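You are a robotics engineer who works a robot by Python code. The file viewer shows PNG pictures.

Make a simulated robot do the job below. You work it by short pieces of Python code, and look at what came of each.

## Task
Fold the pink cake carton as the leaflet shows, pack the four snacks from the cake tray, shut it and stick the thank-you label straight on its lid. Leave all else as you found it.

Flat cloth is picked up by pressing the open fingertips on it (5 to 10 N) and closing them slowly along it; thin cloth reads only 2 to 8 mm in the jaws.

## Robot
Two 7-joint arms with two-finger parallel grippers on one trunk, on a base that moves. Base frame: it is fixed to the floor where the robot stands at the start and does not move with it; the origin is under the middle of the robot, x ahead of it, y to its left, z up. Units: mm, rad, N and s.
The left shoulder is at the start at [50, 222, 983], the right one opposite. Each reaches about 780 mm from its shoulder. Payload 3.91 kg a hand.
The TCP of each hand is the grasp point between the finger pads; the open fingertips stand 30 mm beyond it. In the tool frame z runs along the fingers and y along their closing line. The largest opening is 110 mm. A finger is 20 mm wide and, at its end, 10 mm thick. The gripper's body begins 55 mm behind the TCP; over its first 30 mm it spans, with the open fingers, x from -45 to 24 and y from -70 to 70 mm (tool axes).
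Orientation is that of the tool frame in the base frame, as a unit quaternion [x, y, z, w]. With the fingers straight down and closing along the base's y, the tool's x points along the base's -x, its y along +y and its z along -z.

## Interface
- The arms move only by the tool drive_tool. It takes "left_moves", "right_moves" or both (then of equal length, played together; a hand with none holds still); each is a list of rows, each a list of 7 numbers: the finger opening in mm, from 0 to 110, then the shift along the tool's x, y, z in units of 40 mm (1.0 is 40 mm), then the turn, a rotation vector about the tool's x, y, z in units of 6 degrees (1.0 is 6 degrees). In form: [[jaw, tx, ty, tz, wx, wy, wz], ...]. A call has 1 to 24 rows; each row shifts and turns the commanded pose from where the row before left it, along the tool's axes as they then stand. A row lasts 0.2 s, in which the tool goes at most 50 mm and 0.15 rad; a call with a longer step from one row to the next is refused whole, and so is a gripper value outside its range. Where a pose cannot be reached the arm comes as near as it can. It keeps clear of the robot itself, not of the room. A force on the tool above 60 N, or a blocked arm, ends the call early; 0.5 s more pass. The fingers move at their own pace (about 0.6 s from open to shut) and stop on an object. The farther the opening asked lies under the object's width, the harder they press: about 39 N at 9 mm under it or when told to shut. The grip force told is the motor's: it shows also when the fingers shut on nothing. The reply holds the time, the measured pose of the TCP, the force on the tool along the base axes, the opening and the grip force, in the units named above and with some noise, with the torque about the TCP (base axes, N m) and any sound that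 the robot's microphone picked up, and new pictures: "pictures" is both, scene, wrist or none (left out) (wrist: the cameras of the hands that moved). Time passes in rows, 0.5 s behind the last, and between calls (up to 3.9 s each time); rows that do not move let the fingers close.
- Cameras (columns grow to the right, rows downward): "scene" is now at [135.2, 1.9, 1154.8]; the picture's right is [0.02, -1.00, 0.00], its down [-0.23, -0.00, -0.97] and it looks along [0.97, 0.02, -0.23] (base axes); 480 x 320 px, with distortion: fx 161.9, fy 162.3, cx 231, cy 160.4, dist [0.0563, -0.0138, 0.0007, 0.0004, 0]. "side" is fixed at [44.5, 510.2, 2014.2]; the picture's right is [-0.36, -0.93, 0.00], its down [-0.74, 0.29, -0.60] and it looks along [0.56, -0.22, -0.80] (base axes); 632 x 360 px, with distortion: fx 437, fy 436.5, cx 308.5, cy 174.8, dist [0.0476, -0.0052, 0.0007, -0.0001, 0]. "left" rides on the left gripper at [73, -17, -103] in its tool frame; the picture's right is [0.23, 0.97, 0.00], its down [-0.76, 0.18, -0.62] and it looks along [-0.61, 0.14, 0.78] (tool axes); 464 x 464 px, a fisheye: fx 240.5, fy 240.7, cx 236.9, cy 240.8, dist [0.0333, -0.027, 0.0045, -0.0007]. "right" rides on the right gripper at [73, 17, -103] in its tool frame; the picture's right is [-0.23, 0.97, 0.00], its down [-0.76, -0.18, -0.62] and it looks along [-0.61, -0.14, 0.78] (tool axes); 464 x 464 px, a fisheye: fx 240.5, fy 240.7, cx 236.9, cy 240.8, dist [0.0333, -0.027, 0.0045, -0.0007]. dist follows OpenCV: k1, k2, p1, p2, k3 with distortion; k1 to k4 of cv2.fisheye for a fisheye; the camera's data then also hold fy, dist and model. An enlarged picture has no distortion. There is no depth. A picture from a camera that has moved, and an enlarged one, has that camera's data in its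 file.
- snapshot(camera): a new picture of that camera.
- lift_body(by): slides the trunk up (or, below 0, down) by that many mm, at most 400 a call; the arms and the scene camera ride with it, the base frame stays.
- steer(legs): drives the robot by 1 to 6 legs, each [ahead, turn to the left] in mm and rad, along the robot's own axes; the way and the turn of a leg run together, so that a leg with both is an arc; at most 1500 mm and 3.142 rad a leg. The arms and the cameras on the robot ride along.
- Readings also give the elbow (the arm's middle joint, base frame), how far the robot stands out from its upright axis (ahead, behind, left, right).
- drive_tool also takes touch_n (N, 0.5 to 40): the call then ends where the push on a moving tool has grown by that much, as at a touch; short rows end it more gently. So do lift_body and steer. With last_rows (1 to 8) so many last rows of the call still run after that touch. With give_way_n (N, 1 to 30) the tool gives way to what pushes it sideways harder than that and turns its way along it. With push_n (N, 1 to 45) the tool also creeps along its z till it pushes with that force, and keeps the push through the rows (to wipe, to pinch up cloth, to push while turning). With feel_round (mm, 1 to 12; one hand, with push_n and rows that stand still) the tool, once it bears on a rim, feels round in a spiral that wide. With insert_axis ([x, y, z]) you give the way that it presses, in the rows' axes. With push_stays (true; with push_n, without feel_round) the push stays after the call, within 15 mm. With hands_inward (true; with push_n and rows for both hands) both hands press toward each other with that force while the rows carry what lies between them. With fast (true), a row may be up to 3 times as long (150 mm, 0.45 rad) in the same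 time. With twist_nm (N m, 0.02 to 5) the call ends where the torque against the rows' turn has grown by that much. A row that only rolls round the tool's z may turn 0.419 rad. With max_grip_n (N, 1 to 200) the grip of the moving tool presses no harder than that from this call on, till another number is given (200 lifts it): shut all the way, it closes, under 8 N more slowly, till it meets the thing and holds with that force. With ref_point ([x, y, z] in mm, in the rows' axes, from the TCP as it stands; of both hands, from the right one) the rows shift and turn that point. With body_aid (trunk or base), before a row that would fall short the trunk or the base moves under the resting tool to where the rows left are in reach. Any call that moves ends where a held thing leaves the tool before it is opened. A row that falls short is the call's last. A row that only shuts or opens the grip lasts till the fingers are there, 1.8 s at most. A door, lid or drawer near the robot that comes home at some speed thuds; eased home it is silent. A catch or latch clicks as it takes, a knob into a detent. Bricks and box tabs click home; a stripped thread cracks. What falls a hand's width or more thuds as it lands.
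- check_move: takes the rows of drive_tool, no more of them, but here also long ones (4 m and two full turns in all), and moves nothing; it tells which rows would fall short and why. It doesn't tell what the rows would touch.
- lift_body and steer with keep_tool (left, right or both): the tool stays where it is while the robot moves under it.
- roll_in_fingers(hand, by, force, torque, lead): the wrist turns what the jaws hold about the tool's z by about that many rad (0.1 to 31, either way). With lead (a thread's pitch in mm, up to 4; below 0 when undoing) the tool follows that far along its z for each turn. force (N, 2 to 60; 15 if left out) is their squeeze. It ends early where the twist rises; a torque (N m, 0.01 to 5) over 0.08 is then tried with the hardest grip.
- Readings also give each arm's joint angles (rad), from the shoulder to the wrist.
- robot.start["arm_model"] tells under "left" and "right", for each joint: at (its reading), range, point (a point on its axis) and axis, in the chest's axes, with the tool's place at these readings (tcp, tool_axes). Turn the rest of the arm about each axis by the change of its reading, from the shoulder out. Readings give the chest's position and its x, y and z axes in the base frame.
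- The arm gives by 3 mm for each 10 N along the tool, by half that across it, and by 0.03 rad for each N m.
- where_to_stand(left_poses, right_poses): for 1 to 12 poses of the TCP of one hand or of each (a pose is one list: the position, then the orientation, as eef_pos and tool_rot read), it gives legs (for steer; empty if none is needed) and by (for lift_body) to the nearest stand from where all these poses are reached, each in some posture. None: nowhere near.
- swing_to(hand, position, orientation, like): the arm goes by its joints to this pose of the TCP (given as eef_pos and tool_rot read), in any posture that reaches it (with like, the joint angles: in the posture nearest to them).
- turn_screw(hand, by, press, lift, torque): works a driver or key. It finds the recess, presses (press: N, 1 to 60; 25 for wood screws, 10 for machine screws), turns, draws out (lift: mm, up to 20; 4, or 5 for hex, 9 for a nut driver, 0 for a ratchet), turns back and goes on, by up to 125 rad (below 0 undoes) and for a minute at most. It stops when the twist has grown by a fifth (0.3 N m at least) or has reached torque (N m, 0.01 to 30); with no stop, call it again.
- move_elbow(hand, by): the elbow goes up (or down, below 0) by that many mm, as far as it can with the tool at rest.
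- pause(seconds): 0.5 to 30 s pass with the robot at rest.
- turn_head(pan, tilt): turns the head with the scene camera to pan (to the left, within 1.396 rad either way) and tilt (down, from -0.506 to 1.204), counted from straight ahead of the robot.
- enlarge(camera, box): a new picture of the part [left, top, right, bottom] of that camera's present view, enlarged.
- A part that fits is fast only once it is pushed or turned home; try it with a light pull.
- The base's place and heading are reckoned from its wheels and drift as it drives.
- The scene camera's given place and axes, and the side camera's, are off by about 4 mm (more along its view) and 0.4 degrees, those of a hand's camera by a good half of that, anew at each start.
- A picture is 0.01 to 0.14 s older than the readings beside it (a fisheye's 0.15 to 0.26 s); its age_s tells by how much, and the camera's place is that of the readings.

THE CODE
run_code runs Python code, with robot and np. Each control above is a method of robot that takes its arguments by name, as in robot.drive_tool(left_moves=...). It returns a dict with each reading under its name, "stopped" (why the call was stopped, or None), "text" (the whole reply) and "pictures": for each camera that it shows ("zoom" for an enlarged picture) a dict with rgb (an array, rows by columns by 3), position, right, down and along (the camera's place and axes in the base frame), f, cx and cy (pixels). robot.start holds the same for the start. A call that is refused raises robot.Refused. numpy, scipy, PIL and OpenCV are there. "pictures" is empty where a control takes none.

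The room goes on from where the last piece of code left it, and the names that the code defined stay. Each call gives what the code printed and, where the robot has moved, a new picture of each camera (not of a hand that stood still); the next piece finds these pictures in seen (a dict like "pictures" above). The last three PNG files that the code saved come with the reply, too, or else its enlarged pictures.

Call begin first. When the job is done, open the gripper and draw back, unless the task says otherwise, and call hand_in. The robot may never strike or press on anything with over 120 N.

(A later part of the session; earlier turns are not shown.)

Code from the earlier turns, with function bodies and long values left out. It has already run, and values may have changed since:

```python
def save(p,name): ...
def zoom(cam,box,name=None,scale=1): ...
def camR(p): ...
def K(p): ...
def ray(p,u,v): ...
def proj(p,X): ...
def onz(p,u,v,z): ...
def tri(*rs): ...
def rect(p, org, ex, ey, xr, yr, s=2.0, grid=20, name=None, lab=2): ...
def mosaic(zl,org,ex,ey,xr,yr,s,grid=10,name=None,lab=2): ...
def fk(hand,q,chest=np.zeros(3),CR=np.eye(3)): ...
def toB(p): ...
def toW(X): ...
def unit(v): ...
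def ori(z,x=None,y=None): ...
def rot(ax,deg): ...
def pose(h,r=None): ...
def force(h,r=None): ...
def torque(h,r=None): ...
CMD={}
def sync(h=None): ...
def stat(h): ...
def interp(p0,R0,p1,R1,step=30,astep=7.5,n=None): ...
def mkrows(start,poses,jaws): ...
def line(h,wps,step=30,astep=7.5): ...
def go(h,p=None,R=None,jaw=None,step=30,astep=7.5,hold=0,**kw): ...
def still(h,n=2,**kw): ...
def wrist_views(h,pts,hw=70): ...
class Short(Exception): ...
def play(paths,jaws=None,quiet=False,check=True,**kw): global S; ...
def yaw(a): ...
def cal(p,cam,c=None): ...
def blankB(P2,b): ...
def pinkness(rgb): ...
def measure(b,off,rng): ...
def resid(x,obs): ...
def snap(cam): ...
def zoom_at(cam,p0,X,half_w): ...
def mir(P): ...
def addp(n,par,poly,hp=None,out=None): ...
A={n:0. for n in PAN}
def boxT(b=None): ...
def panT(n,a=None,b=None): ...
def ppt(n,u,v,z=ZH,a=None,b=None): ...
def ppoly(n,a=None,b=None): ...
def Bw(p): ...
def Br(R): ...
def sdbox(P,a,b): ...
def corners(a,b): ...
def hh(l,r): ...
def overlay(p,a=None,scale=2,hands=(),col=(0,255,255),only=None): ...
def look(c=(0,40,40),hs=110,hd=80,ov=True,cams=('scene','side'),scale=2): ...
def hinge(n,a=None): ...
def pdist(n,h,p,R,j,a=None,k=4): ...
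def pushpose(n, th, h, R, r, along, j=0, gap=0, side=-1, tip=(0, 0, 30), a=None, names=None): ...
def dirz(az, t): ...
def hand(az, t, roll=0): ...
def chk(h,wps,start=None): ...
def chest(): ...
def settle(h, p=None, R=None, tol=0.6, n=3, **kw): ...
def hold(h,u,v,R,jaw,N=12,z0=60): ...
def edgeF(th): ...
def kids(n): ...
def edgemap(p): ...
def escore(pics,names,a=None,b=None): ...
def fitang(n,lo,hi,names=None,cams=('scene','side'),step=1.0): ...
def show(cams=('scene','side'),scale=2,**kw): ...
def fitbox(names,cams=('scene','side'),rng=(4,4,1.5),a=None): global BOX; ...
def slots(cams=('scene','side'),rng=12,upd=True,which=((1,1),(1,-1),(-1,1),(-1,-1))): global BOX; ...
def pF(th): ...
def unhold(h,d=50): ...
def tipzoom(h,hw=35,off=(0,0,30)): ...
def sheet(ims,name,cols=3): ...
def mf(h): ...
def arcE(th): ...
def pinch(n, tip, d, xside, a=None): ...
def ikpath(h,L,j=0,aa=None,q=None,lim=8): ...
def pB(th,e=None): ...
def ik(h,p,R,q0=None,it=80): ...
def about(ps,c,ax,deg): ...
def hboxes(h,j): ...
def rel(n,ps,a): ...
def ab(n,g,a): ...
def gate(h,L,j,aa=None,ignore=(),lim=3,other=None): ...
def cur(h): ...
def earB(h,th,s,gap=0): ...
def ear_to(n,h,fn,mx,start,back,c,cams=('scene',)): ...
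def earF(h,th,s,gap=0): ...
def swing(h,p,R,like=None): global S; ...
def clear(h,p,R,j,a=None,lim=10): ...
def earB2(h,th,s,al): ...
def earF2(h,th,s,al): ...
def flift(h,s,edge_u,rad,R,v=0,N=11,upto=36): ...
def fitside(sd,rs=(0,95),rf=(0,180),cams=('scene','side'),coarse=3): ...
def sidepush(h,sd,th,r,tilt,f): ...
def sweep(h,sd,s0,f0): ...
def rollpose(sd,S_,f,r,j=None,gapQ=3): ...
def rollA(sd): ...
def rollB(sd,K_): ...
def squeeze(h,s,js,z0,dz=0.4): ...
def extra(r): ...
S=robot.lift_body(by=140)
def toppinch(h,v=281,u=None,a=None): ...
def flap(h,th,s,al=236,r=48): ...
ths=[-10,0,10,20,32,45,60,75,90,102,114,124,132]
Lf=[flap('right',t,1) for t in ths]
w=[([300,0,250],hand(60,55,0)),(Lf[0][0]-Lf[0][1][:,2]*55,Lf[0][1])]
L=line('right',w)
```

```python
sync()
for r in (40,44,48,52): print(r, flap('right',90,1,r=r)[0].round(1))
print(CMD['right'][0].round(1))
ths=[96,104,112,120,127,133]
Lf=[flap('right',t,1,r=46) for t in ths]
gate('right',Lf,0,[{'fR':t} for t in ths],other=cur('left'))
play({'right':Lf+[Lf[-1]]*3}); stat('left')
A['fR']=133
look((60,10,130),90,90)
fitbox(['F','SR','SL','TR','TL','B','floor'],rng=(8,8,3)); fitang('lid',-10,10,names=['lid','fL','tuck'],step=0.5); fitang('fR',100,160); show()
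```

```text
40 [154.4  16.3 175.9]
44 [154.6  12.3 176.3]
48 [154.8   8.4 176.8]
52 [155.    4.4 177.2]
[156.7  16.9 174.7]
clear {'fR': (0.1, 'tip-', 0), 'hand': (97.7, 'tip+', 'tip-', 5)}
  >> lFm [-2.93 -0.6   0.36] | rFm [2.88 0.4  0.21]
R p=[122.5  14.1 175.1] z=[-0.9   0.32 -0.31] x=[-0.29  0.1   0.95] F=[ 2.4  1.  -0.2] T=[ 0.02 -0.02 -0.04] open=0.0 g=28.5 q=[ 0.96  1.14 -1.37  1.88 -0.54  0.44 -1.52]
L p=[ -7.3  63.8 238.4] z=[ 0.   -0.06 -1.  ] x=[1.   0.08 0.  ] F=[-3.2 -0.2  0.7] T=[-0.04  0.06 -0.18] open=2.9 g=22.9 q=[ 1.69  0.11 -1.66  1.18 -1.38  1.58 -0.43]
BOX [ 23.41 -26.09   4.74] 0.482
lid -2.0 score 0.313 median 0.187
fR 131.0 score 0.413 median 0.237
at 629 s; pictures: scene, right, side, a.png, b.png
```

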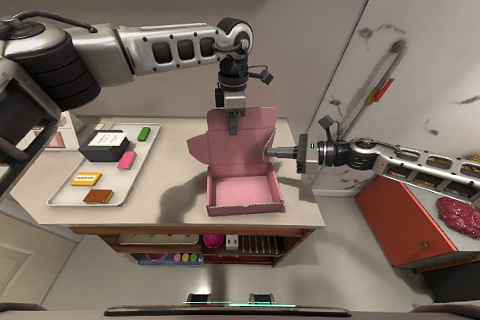

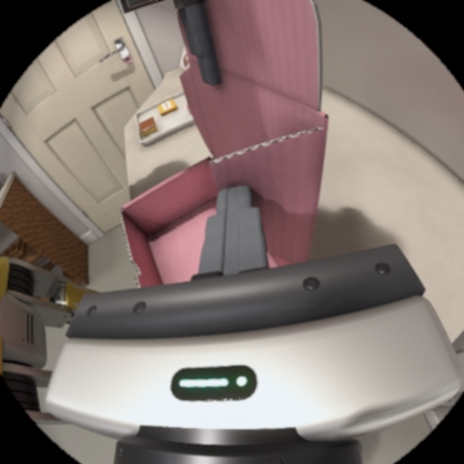

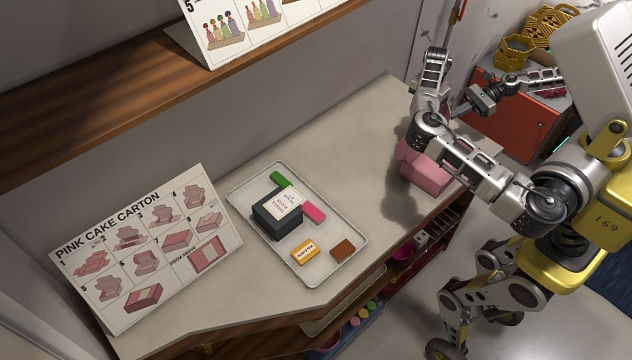

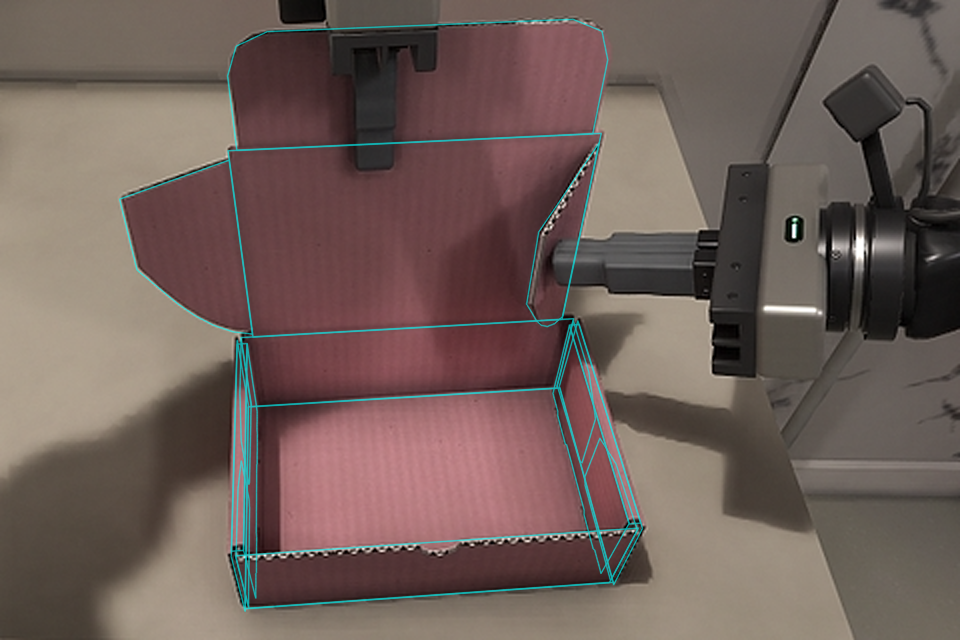

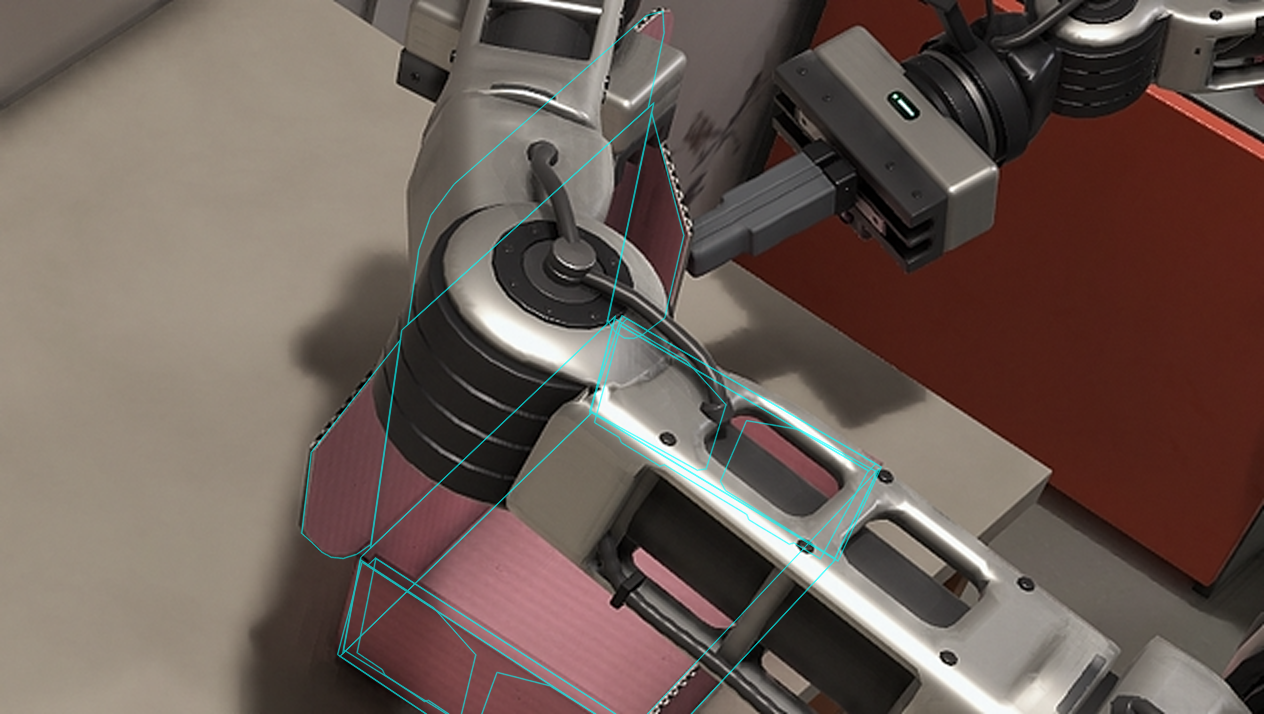

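```python
sync()
Lb=[flap('right',t,1,r=46) for t in (122,110,98,86,74,66)]
play({'right':Lb+[Lb[-1]]*2}); stat('left')
look((60,10,130),90,90)
fitbox(['F','SR','SL','TR','TL','B','floor'],rng=(8,8,3)); fitang('lid',-10,10,names=['lid','fL','tuck'],step=0.5); fitang('fR',60,120); show()
```

```text
>> lFm [ 0.21  0.14 -0.01] | rFm [-0.09  0.26  0.  ]
R p=[175.8  29.1 175.6] z=[-0.95  0.09 -0.31] x=[-0.31  0.03  0.95] F=[0.6 0.5 0.8] T=[-0.02 -0.   -0.01] open=0.0 g=28.3 q=[ 1.    1.08 -1.32  1.55 -0.46  0.96 -1.68]
L p=[ -6.8  64.6 237.8] z=[ 0.01 -0.06 -1.  ] x=[1.   0.09 0.  ] F=[ 0.7 -0.2  0.1] T=[-0.01 -0.05  0.02] open=2.9 g=23.6 q=[ 1.69  0.11 -1.66  1.18 -1.38  1.57 -0.43]
BOX [ 25.41 -24.33   5.12] 0.497
lid -1.5 score 0.337 median 0.21
fR 88.0 score 0.573 median 0.311
at 631 s; pictures: scene, right, side, a.png, b.png
```

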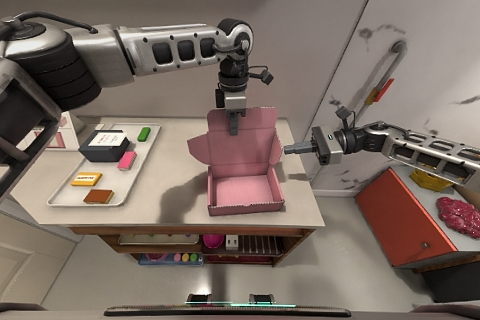

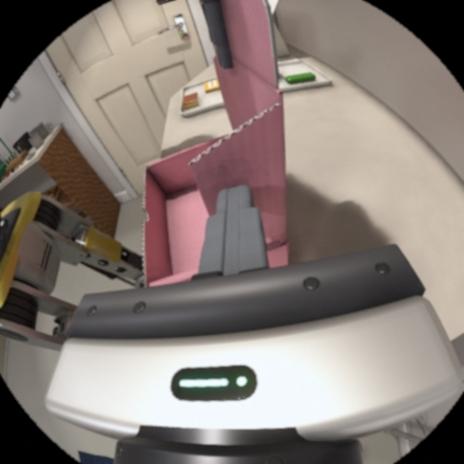

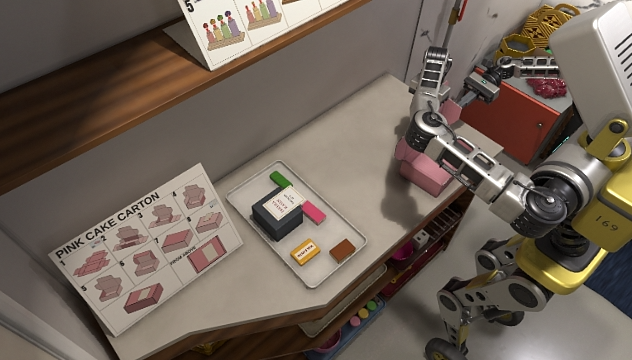

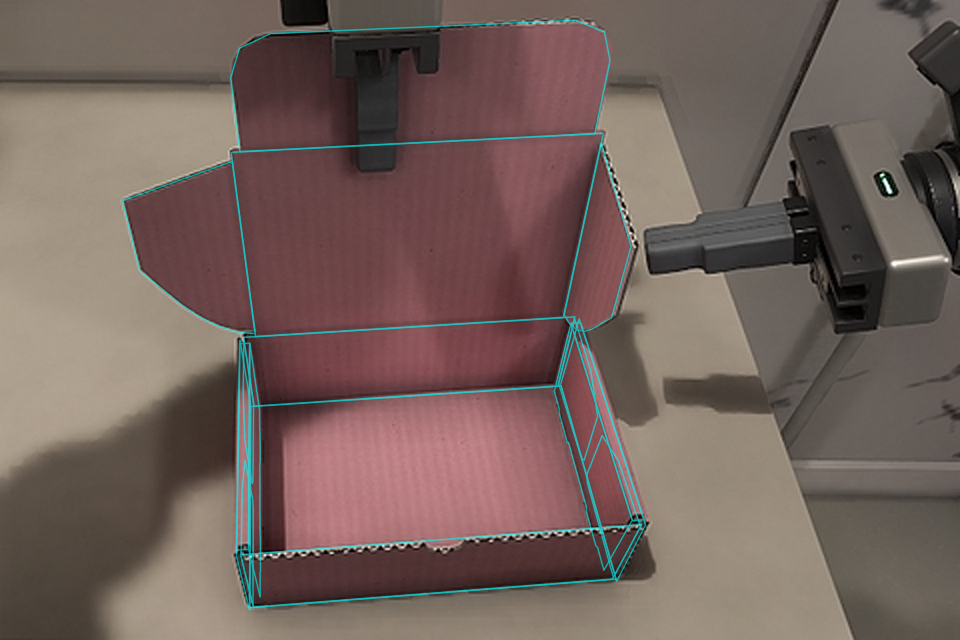

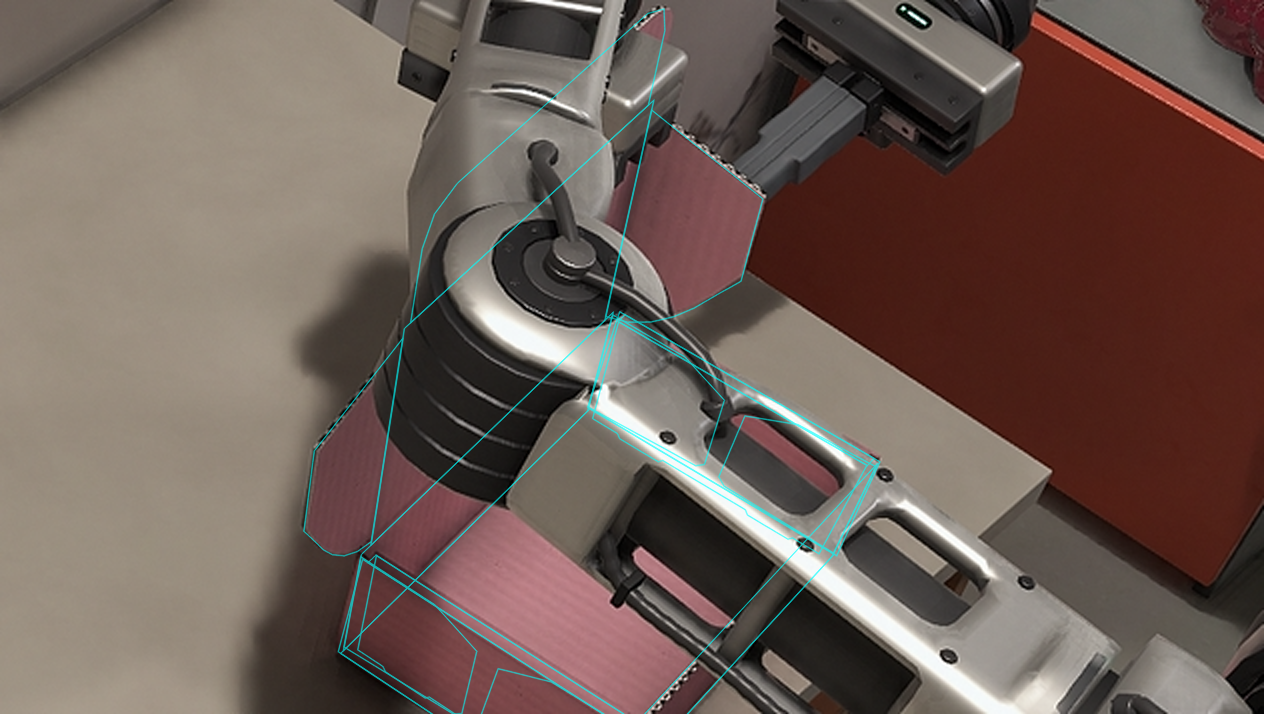

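```python
sync()
Lf=[flap('right',t,1,r=46) for t in (78,90,102,114,124,132,138,142)]
play({'right':Lf+[Lf[-1]]*2}); stat('left')
look((60,10,130),90,90); A['fR']=140
fitbox(['F','SR','SL','TR','TL','B','floor'],rng=(6,6,2)); fitang('lid',-10,10,names=['lid','fL','tuck'],step=0.5); fitang('fR',110,160)
sync()
Lb=[flap('right',t,1,r=46) for t in (130,118,106,94,82,72)]
play({'right':Lb+[Lb[-1]]*2}); stat('left')
look((60,10,130),90,90)
fitbox(['F','SR','SL','TR','TL','B','floor'],rng=(6,6,2)); fitang('lid',-10,10,names=['lid','fL','tuck'],step=0.5); fitang('fR',60,120); show()
```

```text
>> lFm [-3.43  0.33 -0.29] | rFm [ 4.01 -0.13  1.89]
R p=[120.7  21.9 175.6] z=[-0.9   0.31 -0.31] x=[-0.29  0.09  0.95] F=[ 4.5 -0.6  2. ] T=[-0.    0.02 -0.04] open=0.0 g=28.4 q=[ 0.96  1.11 -1.37  1.84 -0.54  0.46 -1.52]
L p=[ -7.   64.8 238.4] z=[ 0.01 -0.06 -1.  ] x=[1.   0.09 0.  ] F=[-3.1 -0.1 -0.9] T=[ 0.01 -0.03 -0.11] open=2.9 g=22.6 q=[ 1.69  0.12 -1.66  1.18 -1.38  1.57 -0.43]
BOX [ 23.91 -24.51   4.81] 0.494
lid -1.5 score 0.318 median 0.191
fR 140.0 score 0.372 median 0.242
  >> lFm [ 0.07 -0.06 -0.03] | rFm [-0.14 -0.1   0.12]
R p=[171.3  27.  175.6] z=[-0.95  0.1  -0.31] x=[-0.31  0.04  0.95] F=[0.1 0.5 0.1] T=[0.02 0.03 0.02] open=0.0 g=28.6 q=[ 1.    1.09 -1.34  1.57 -0.45  0.93 -1.68]
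L p=[ -6.6  64.  237.1] z=[ 0.01 -0.06 -1.  ] x=[1.   0.09 0.  ] F=[ 0.1  0.2 -1. ] T=[-0.   -0.01 -0.02] open=2.9 g=23.1 q=[ 1.69  0.11 -1.66  1.18 -1.38  1.57 -0.43]
BOX [ 25.21 -24.14   5.37] 0.496
lid -1.5 score 0.328 median 0.209
fR 95.0 score 0.545 median 0.311
at 634 s; pictures: scene, right, side, a.png, b.png
```

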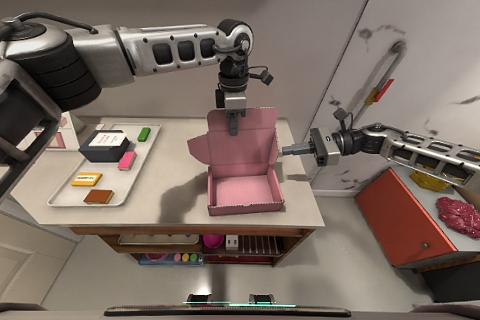

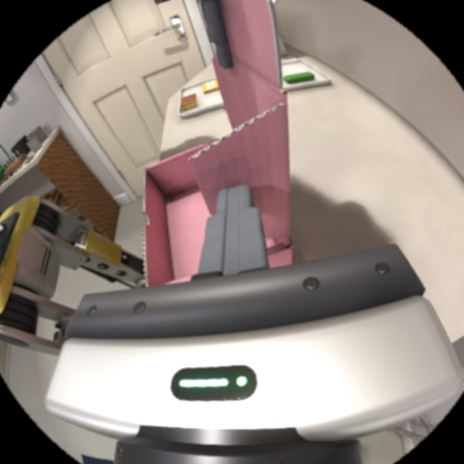

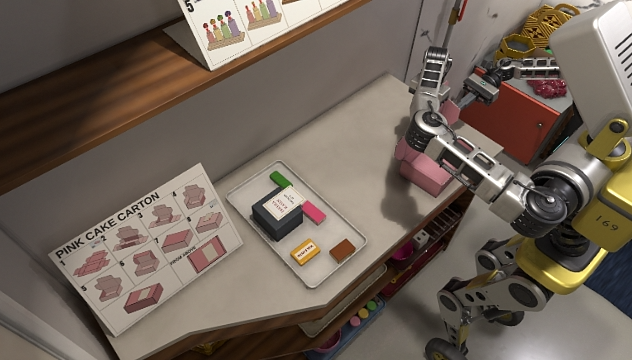

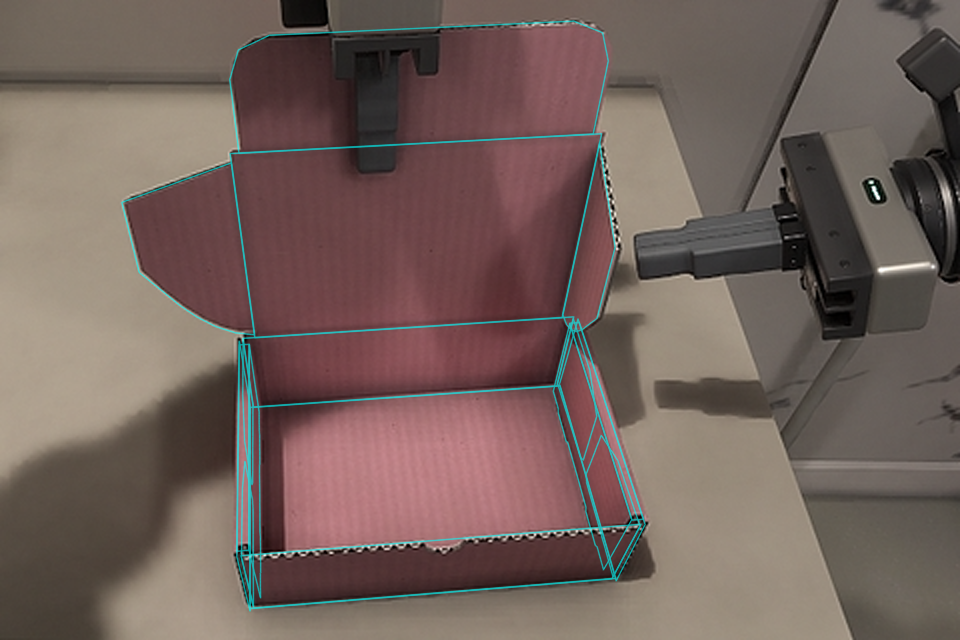

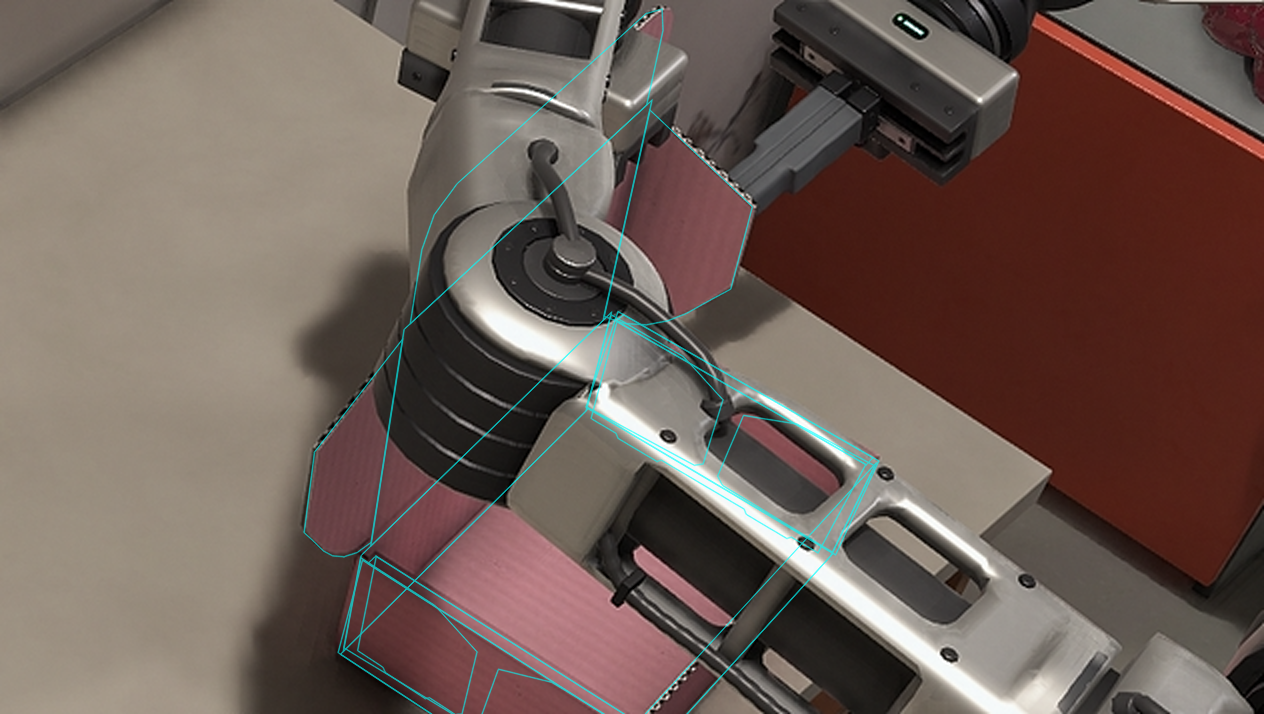

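```python
sync()
pL,RL=CMD['left']
still('left',3,quiet=True) 
play({'left':[CMD['left']]*4},{'left':30},quiet=True)
go('left',pL-RL[:,2]*100,step=20)
LfL=[flap('left',t,-1) for t in (-10,20,45,90,140)]
w=[([-170,50,335],Br(yaw(90))),([-230,40,260],hand(-75,50,0)),(LfL[0][0]-LfL[0][1][:,2]*55,LfL[0][1])]
print(chk('left',w+LfL))
gate('left',line('left',w),0,other=cur('right'))
pR,RR=toppinch('right')
w2=[([290,10,230],hand(70,40,0)),([250,30,340],Br(yaw(-90))),(pR-RR[:,2]*100,RR)]
print(chk('right',w2+[(pR,RR)]))
gate('right',line('right',w2),30)
```

```text
>> lFm [ 0.04 -0.01  0.25] | rFm [-0.25 -0.23 -0.29]
  >> lFm [-0.15  0.2  -0.01] | rFm [ 0.19 -0.22  0.24]
L p=[ -7.1  70.2 337.1] z=[ 0.01 -0.06 -1.  ] x=[1.   0.09 0.01] F=[-0.1 -0.3  0.1] T=[ 0.02  0.   -0.05] open=29.5 g=0.0 q=[ 1.84  0.06 -1.57  1.03 -1.29  1.75 -0.49]
every row is in reach
clear {'hand': (208.4, 'cam', 'cam', 0)}
right hand would fall short: row 3, 4 (row 3: the arm would meet the other arm; short by 59.0 mm and 0.017 rad; no clear posture reaches the last pose from here; it does with the base 100.0 mm ahead and 0.0 to the left; it does with the tool turned by [0.244, -0.087, -0.017] rad about the base axes; with body_aid the robot looks for a place from which the rows are in reach)
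clear {}
at 638 s; pictures: scene, left, side
```

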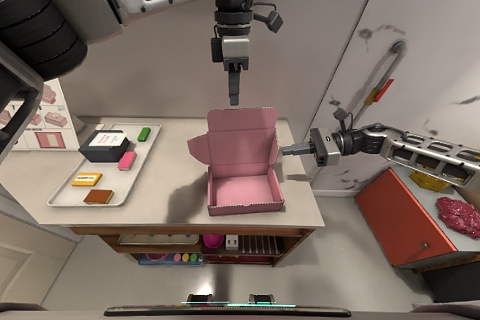

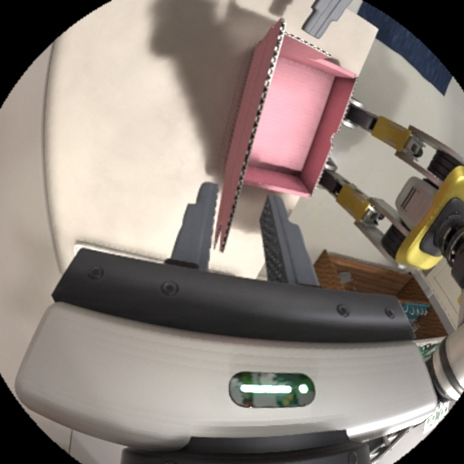

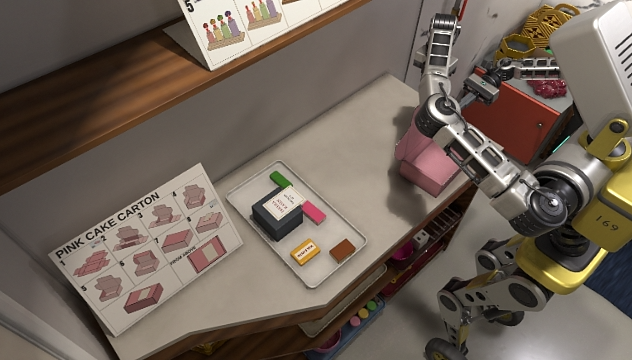

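```python
play({'left':line('left',w)},{'left':0})
print(S['left_elbow'] if 'left_elbow' in S else [k for k in S if 'elbow' in k])
look((20,20,140),110,100)
fitbox(['F','SR','SL','TR','TL','B','floor'],rng=(6,6,2)); fitang('lid',-10,10,names=['lid','fL','tuck'],step=0.5); fitang('tuck',-10,10,step=0.5); fitang('fR',60,120); show()
pR,RR=toppinch('right')
w2=[([290,10,230],hand(70,40,0)),([250,30,340],Br(yaw(-90))),(pR-RR[:,2]*95,RR)]
print(chk('right',w2+[(pR,RR)]))
```

```text
L p=[-210.2   54.8  187. ] z=[ 0.93  0.19 -0.31] x=[0.3  0.06 0.95] F=[ 0.5  0.2 -0.4] T=[-0.01  0.01  0.  ] open=0.1 g=13.9 q=[ 0.96  1.06 -1.23  1.51 -0.51  0.92 -1.6 ]
[396.7, 150.3, 1111.0]
BOX [ 25.77 -23.39   4.93] 0.611
lid -0.5 score 0.413 median 0.195
tuck 1.5 score 0.517 median 0.365
fR 97.0 score 0.621 median 0.418
every row is in reach
at 642 s; pictures: scene, left, side, a.png, b.png
```

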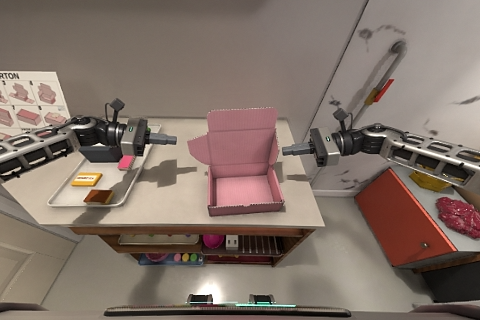

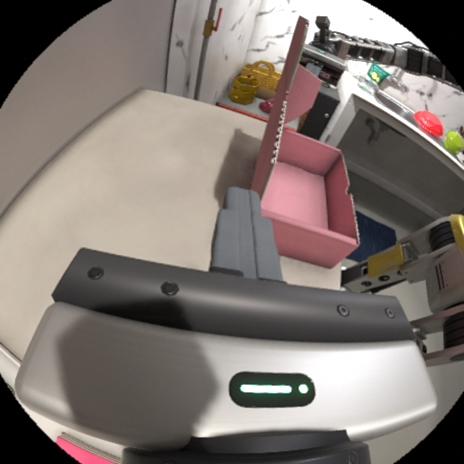

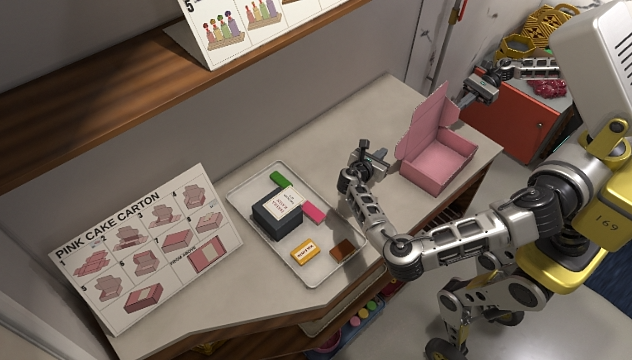

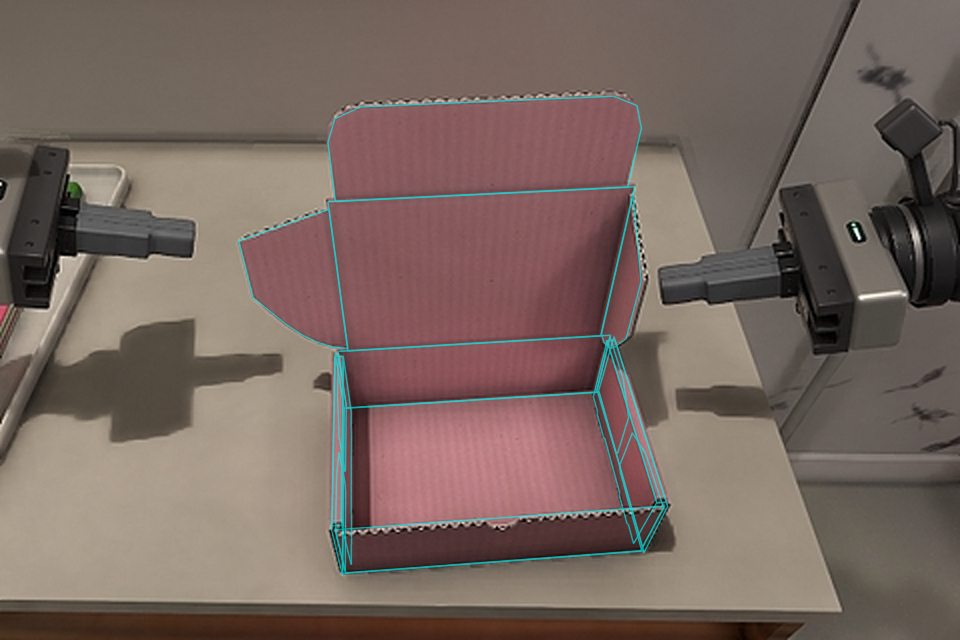

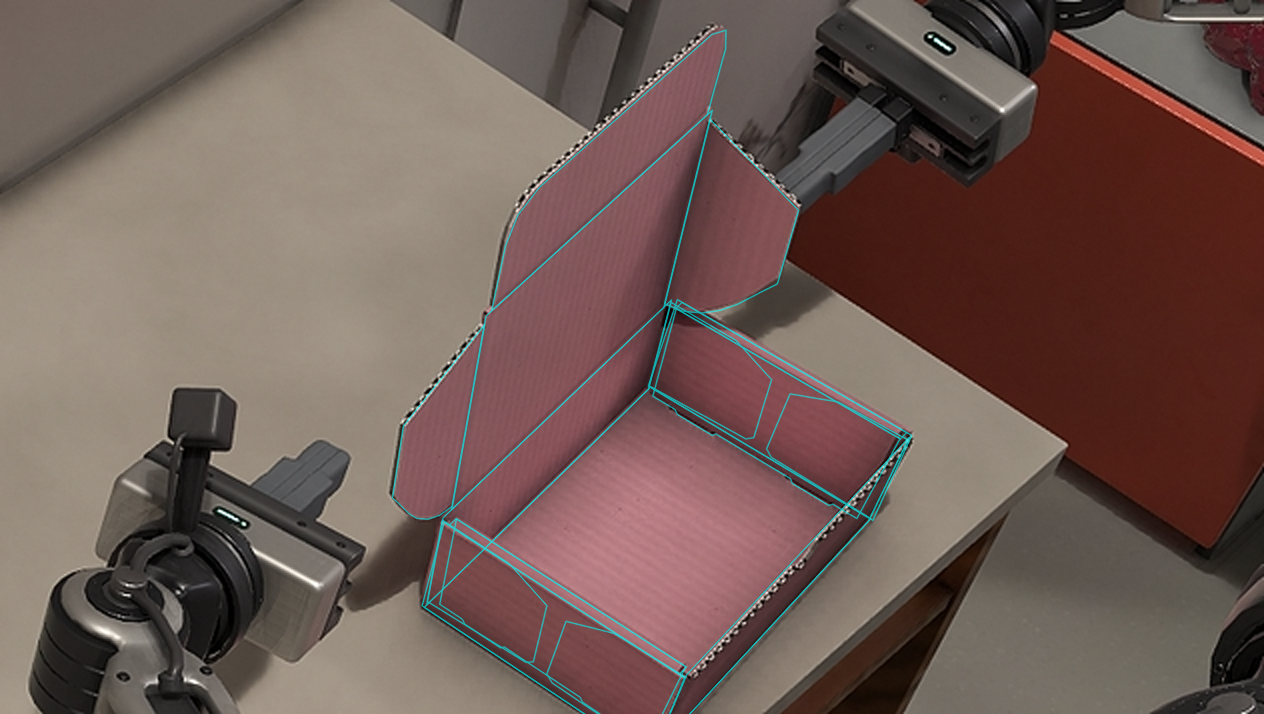

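```python
sync()
A['tuck']=0.5
pR,RR=toppinch('right')
w2=[([290,10,230],hand(70,40,0)),([250,30,340],Br(yaw(-90))),(pR-RR[:,2]*95,RR)]
L=line('right',w2); 
if gate('right',L,30,other=cur('left')):
    play({'right':L},{'right':30})
    settle('right',pR-RR[:,2]*90,RR,n=1)
    go('right',pR,RR,step=18)
    settle('right',pR,RR,n=1)
    play({'right':[CMD['right']]*6},{'right':0},max_grip_n=25)
look((20,20,160),110,100)
```

```text
clear {'hand': (234.1, 'cam', 'cam', 20)}
R p=[ 41.   72.3 330. ] z=[ 0.01 -0.06 -1.  ] x=[-1.   -0.08 -0.01] F=[-0.8 -0.7  0.1] T=[ 0.01 -0.01 -0.04] open=30.2 g=0.1 q=[ 1.79  0.24 -1.5   1.19 -1.37  1.81 -0.67]
R p=[ 43.3  72.2 329.7] z=[ 0.   -0.06 -1.  ] x=[-1.   -0.08  0.  ] F=[ 0.2  0.7 -0.4] T=[ 0.01  0.01 -0.02] open=30.2 g=0.1 q=[ 1.79  0.25 -1.5   1.2  -1.37  1.8  -0.67]
R p=[ 41.1  65.3 237.4] z=[ 0.   -0.07 -1.  ] x=[-1.   -0.08  0.  ] F=[ 0.5 -0.8  0.3] T=[ 0.01  0.02 -0.01] open=30.2 g=0.0 q=[ 1.66  0.3  -1.61  1.32 -1.43  1.62 -0.63]
R p=[ 42.9  65.7 237.4] z=[ 0.01 -0.06 -1.  ] x=[-1.   -0.09 -0.01] F=[0.5 0.5 0. ] T=[-0.   -0.03  0.03] open=30.2 g=0.1 q=[ 1.66  0.3  -1.61  1.32 -1.44  1.62 -0.64]
  >> lFm [-0.08  0.04 -0.13] | rFm [ 0.1  -0.14 -0.08]
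R p=[ 43.1  66.  237.4] z=[ 0.01 -0.06 -1.  ] x=[-1.   -0.09 -0.01] F=[-0.4 -0.4  0.4] T=[-0.03  0.    0.01] open=2.5 g=24.0 q=[ 1.66  0.3  -1.61  1.32 -1.44  1.62 -0.64]
at 652 s; pictures: scene, right, side, a.png, b.png
```

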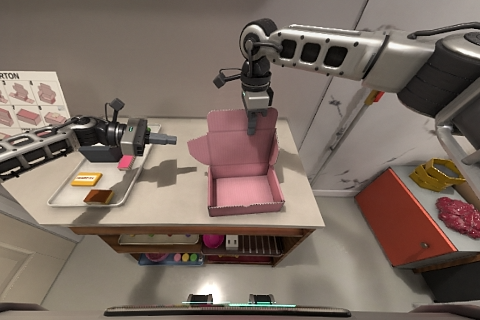

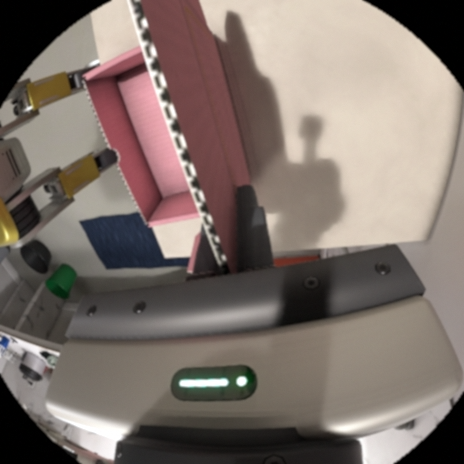

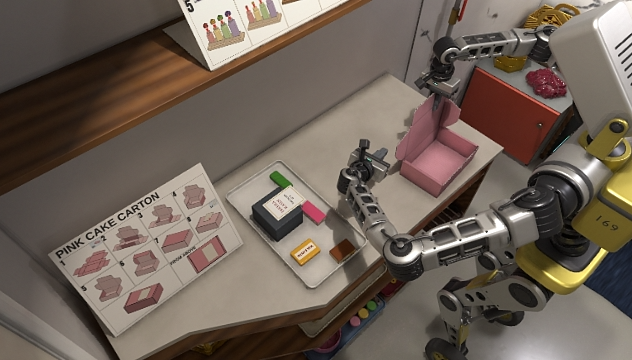

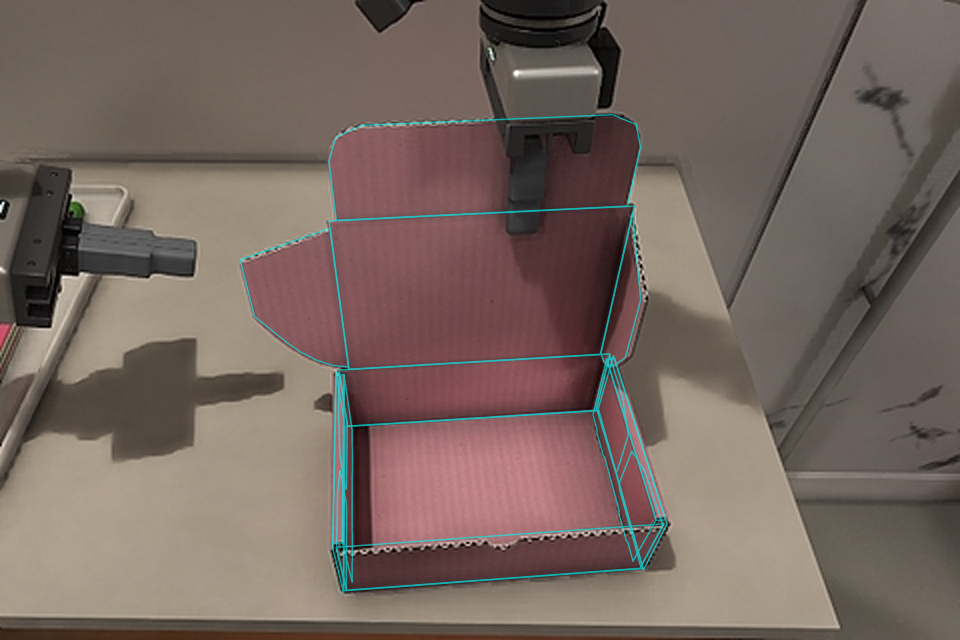

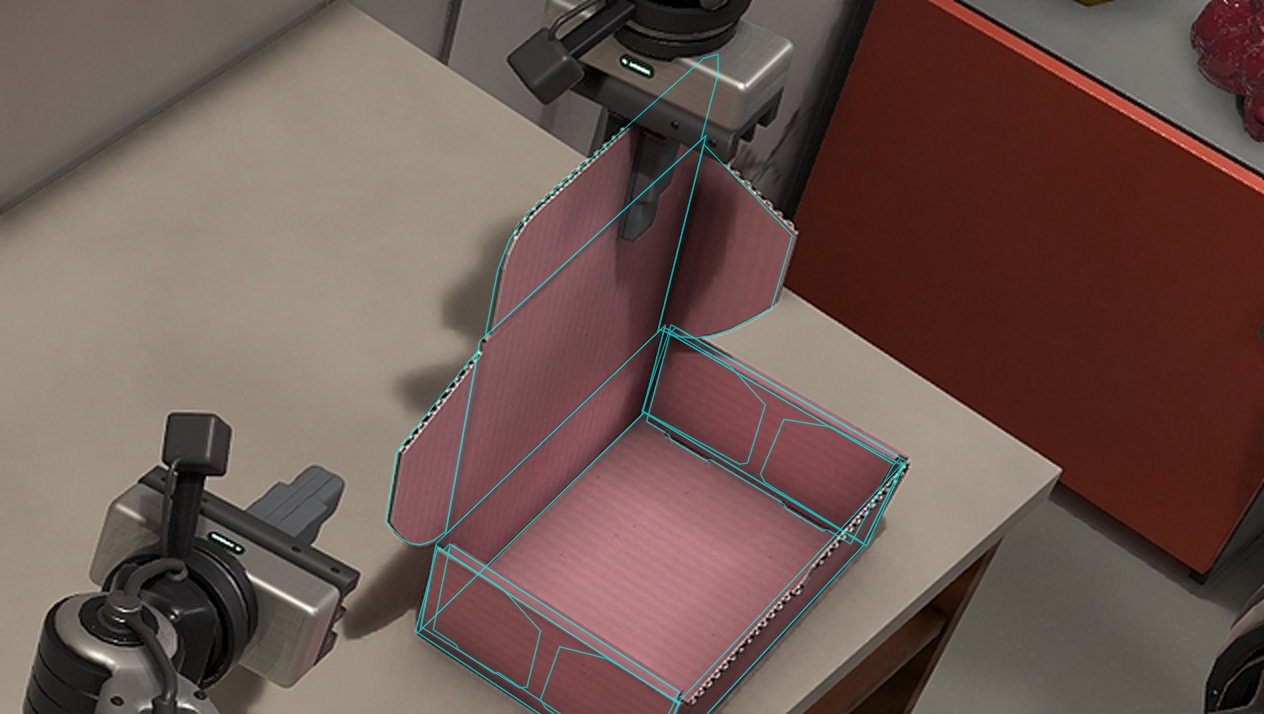

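```python
sync()
ths=[-10,0,10,20,32,45,60,75,90]
Lf=[flap('left',t,-1) for t in ths]
gate('left',line('left',[Lf[0]],15)+Lf,0,[{'fL':0}]*len(line('left',[Lf[0]],15))+[{'fL':t} for t in ths],other=cur('right'))
go('left',*Lf[0],step=15)
play({'left':Lf[1:]+[Lf[-1]]*2}); stat('right')
A['fL']=90
look((0,10,130),100,100)
fitbox(['F','SR','SL','TR','TL','B','floor'],rng=(8,12,3)); fitang('lid',-10,10,names=['lid','fR','tuck'],step=0.5); fitang('fL',60,120); show()
```

```text
clear {'hand': (129.6, 'cam', 'cam', 12), 'fL': (0.0, 'tip+', 4)}
L p=[-158.4   67.2  171.7] z=[ 0.93  0.18 -0.31] x=[0.3  0.06 0.95] F=[-0.5  0.1 -0.2] T=[-0.01 -0.02 -0.03] open=0.1 g=13.6 q=[ 0.98  0.94 -1.27  1.5  -0.56  0.81 -1.56]
  >> lFm [-1.91  1.69 -0.41] | rFm [ 2.27 -2.35  0.57]
L p=[-114.    -6.5  176.7] z=[ 0.9   0.31 -0.31] x=[0.29 0.1  0.95] F=[-2.3  1.8  0.4] T=[ 0.04 -0.01  0.07] open=0.1 g=13.0 q=[ 0.93  1.09 -1.38  1.97 -0.7   0.34 -1.37]
R p=[ 43.9  64.2 235.9] z=[ 0.01 -0.07 -1.  ] x=[-0.99 -0.1  -0.01] F=[ 1.2 -2.5  0.8] T=[-0.12 -0.03  0.39] open=2.4 g=23.9 q=[ 1.66  0.3  -1.61  1.32 -1.44  1.62 -0.65]
BOX [ 30.51 -31.64   6.62] 0.551
lid -2.5 score 0.411 median 0.257
fL 93.0 score 0.6 median 0.451
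at 656 s; pictures: scene, left, side, a.png, b.png
```

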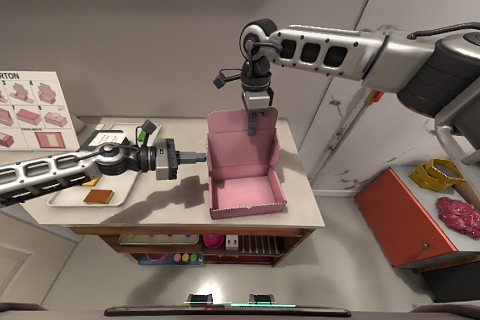

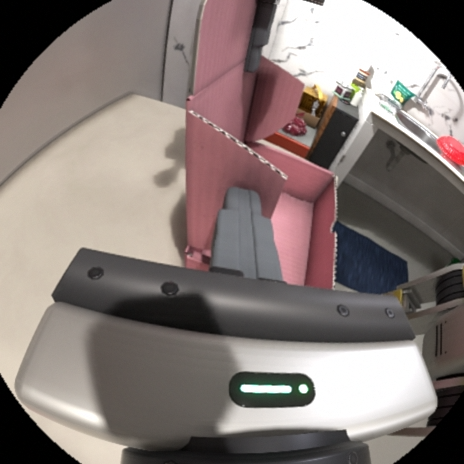

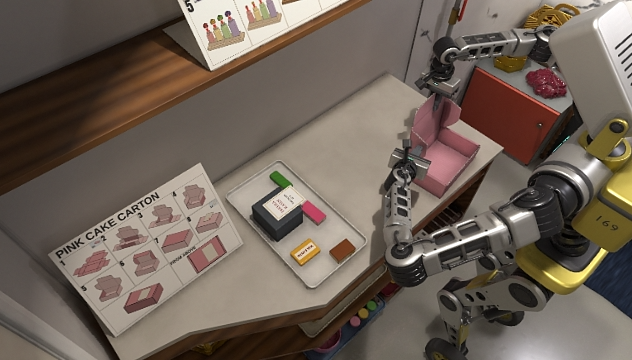

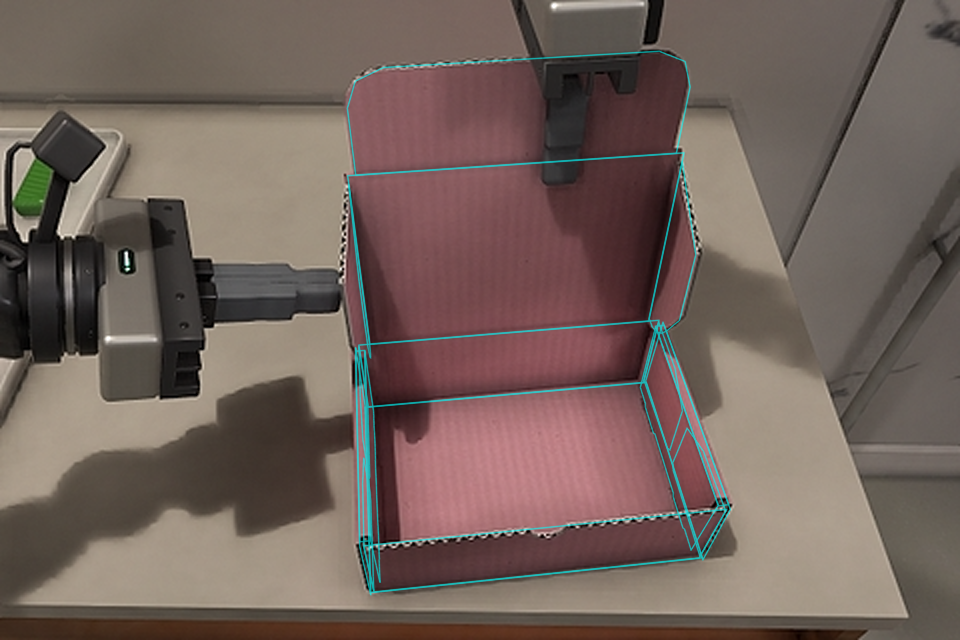

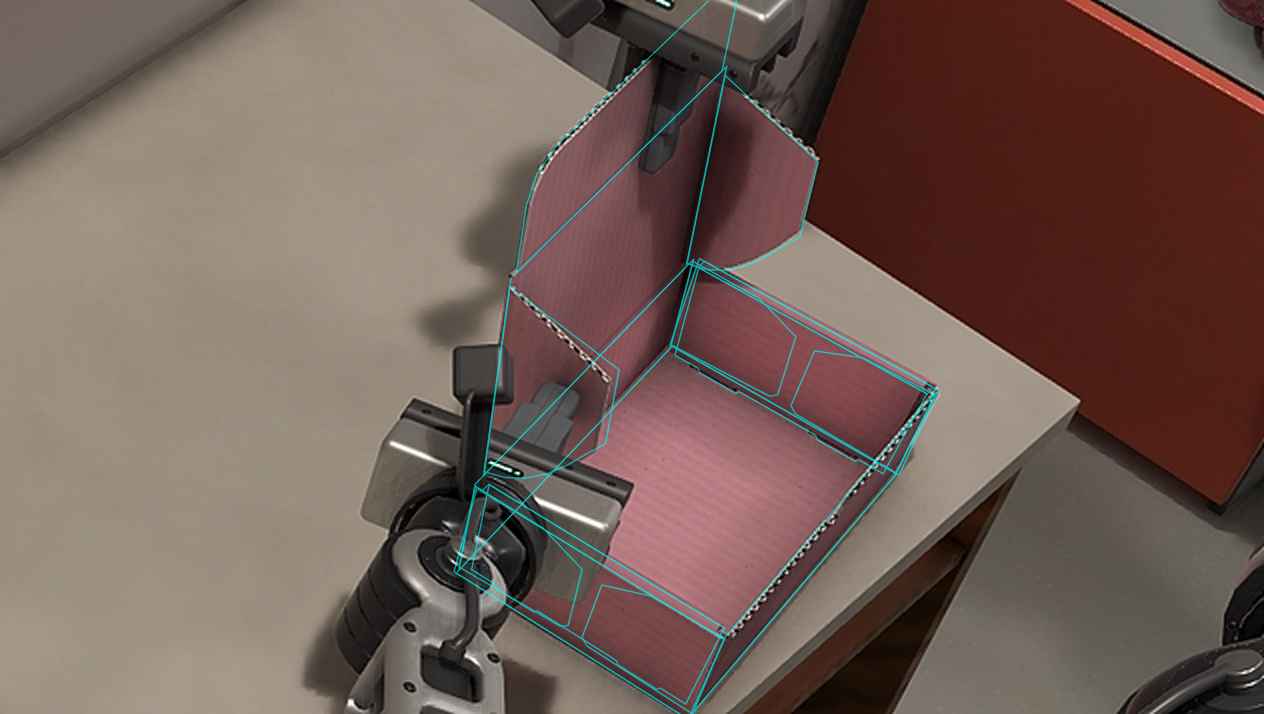

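```python
def flap2(h,th,s,al=236,r=46):
    az=s*np.interp(th,[0,40,90,140],[84,84,76,74]); t=np.interp(th,[90,140],[18,24]); R=Br(hand(az,t,0))
    return pushpose('f'+('R' if s>0 else 'L'),th,h,R,r,al),R
sync()
ths=[92,102,112,122,130,136,139]
Lf=[flap2('left',t,-1) for t in ths]
gate('left',Lf,0,[{'fL':t} for t in ths],other=cur('right'))
play({'left':Lf+[Lf[-1]]*2}); stat('right')
look((0,10,130),100,100); A['fL']=138
fitbox(['F','SR','SL','TR','TL','B','floor'],rng=(8,8,3)); fitang('lid',-10,10,names=['lid','fR','tuck'],step=0.5); fitang('fL',110,160); show()
```

```text
clear {'fL': (0.0, 'tip+', 0), 'hand': (81.8, 'cam', 'cam', 6)}
  >> lFm [-2.82  0.25 -0.18] | rFm [3.16 0.21 0.01]
L p=[-74.5  -2.6 178.2] z=[ 0.84  0.35 -0.41] x=[0.38 0.15 0.91] F=[-3.9 -0.4 -1.3] T=[-0.02  0.02  0.06] open=0.1 g=13.6 q=[ 1.49  0.95 -1.99  2.04 -0.92  0.03 -0.94]
R p=[ 44.4  66.4 237.4] z=[ 0.01 -0.06 -1.  ] x=[-1.   -0.09 -0.01] F=[ 3.2  0.1 -0.3] T=[-0.05 -0.04  0.18] open=2.7 g=23.8 q=[ 1.66  0.3  -1.61  1.32 -1.44  1.62 -0.64]
BOX [ 30.01 -29.14   5.4 ] 0.525
lid -2.0 score 0.351 median 0.241
fL 134.0 score 0.338 median 0.212
at 658 s; pictures: scene, left, side, a.png, b.png
```

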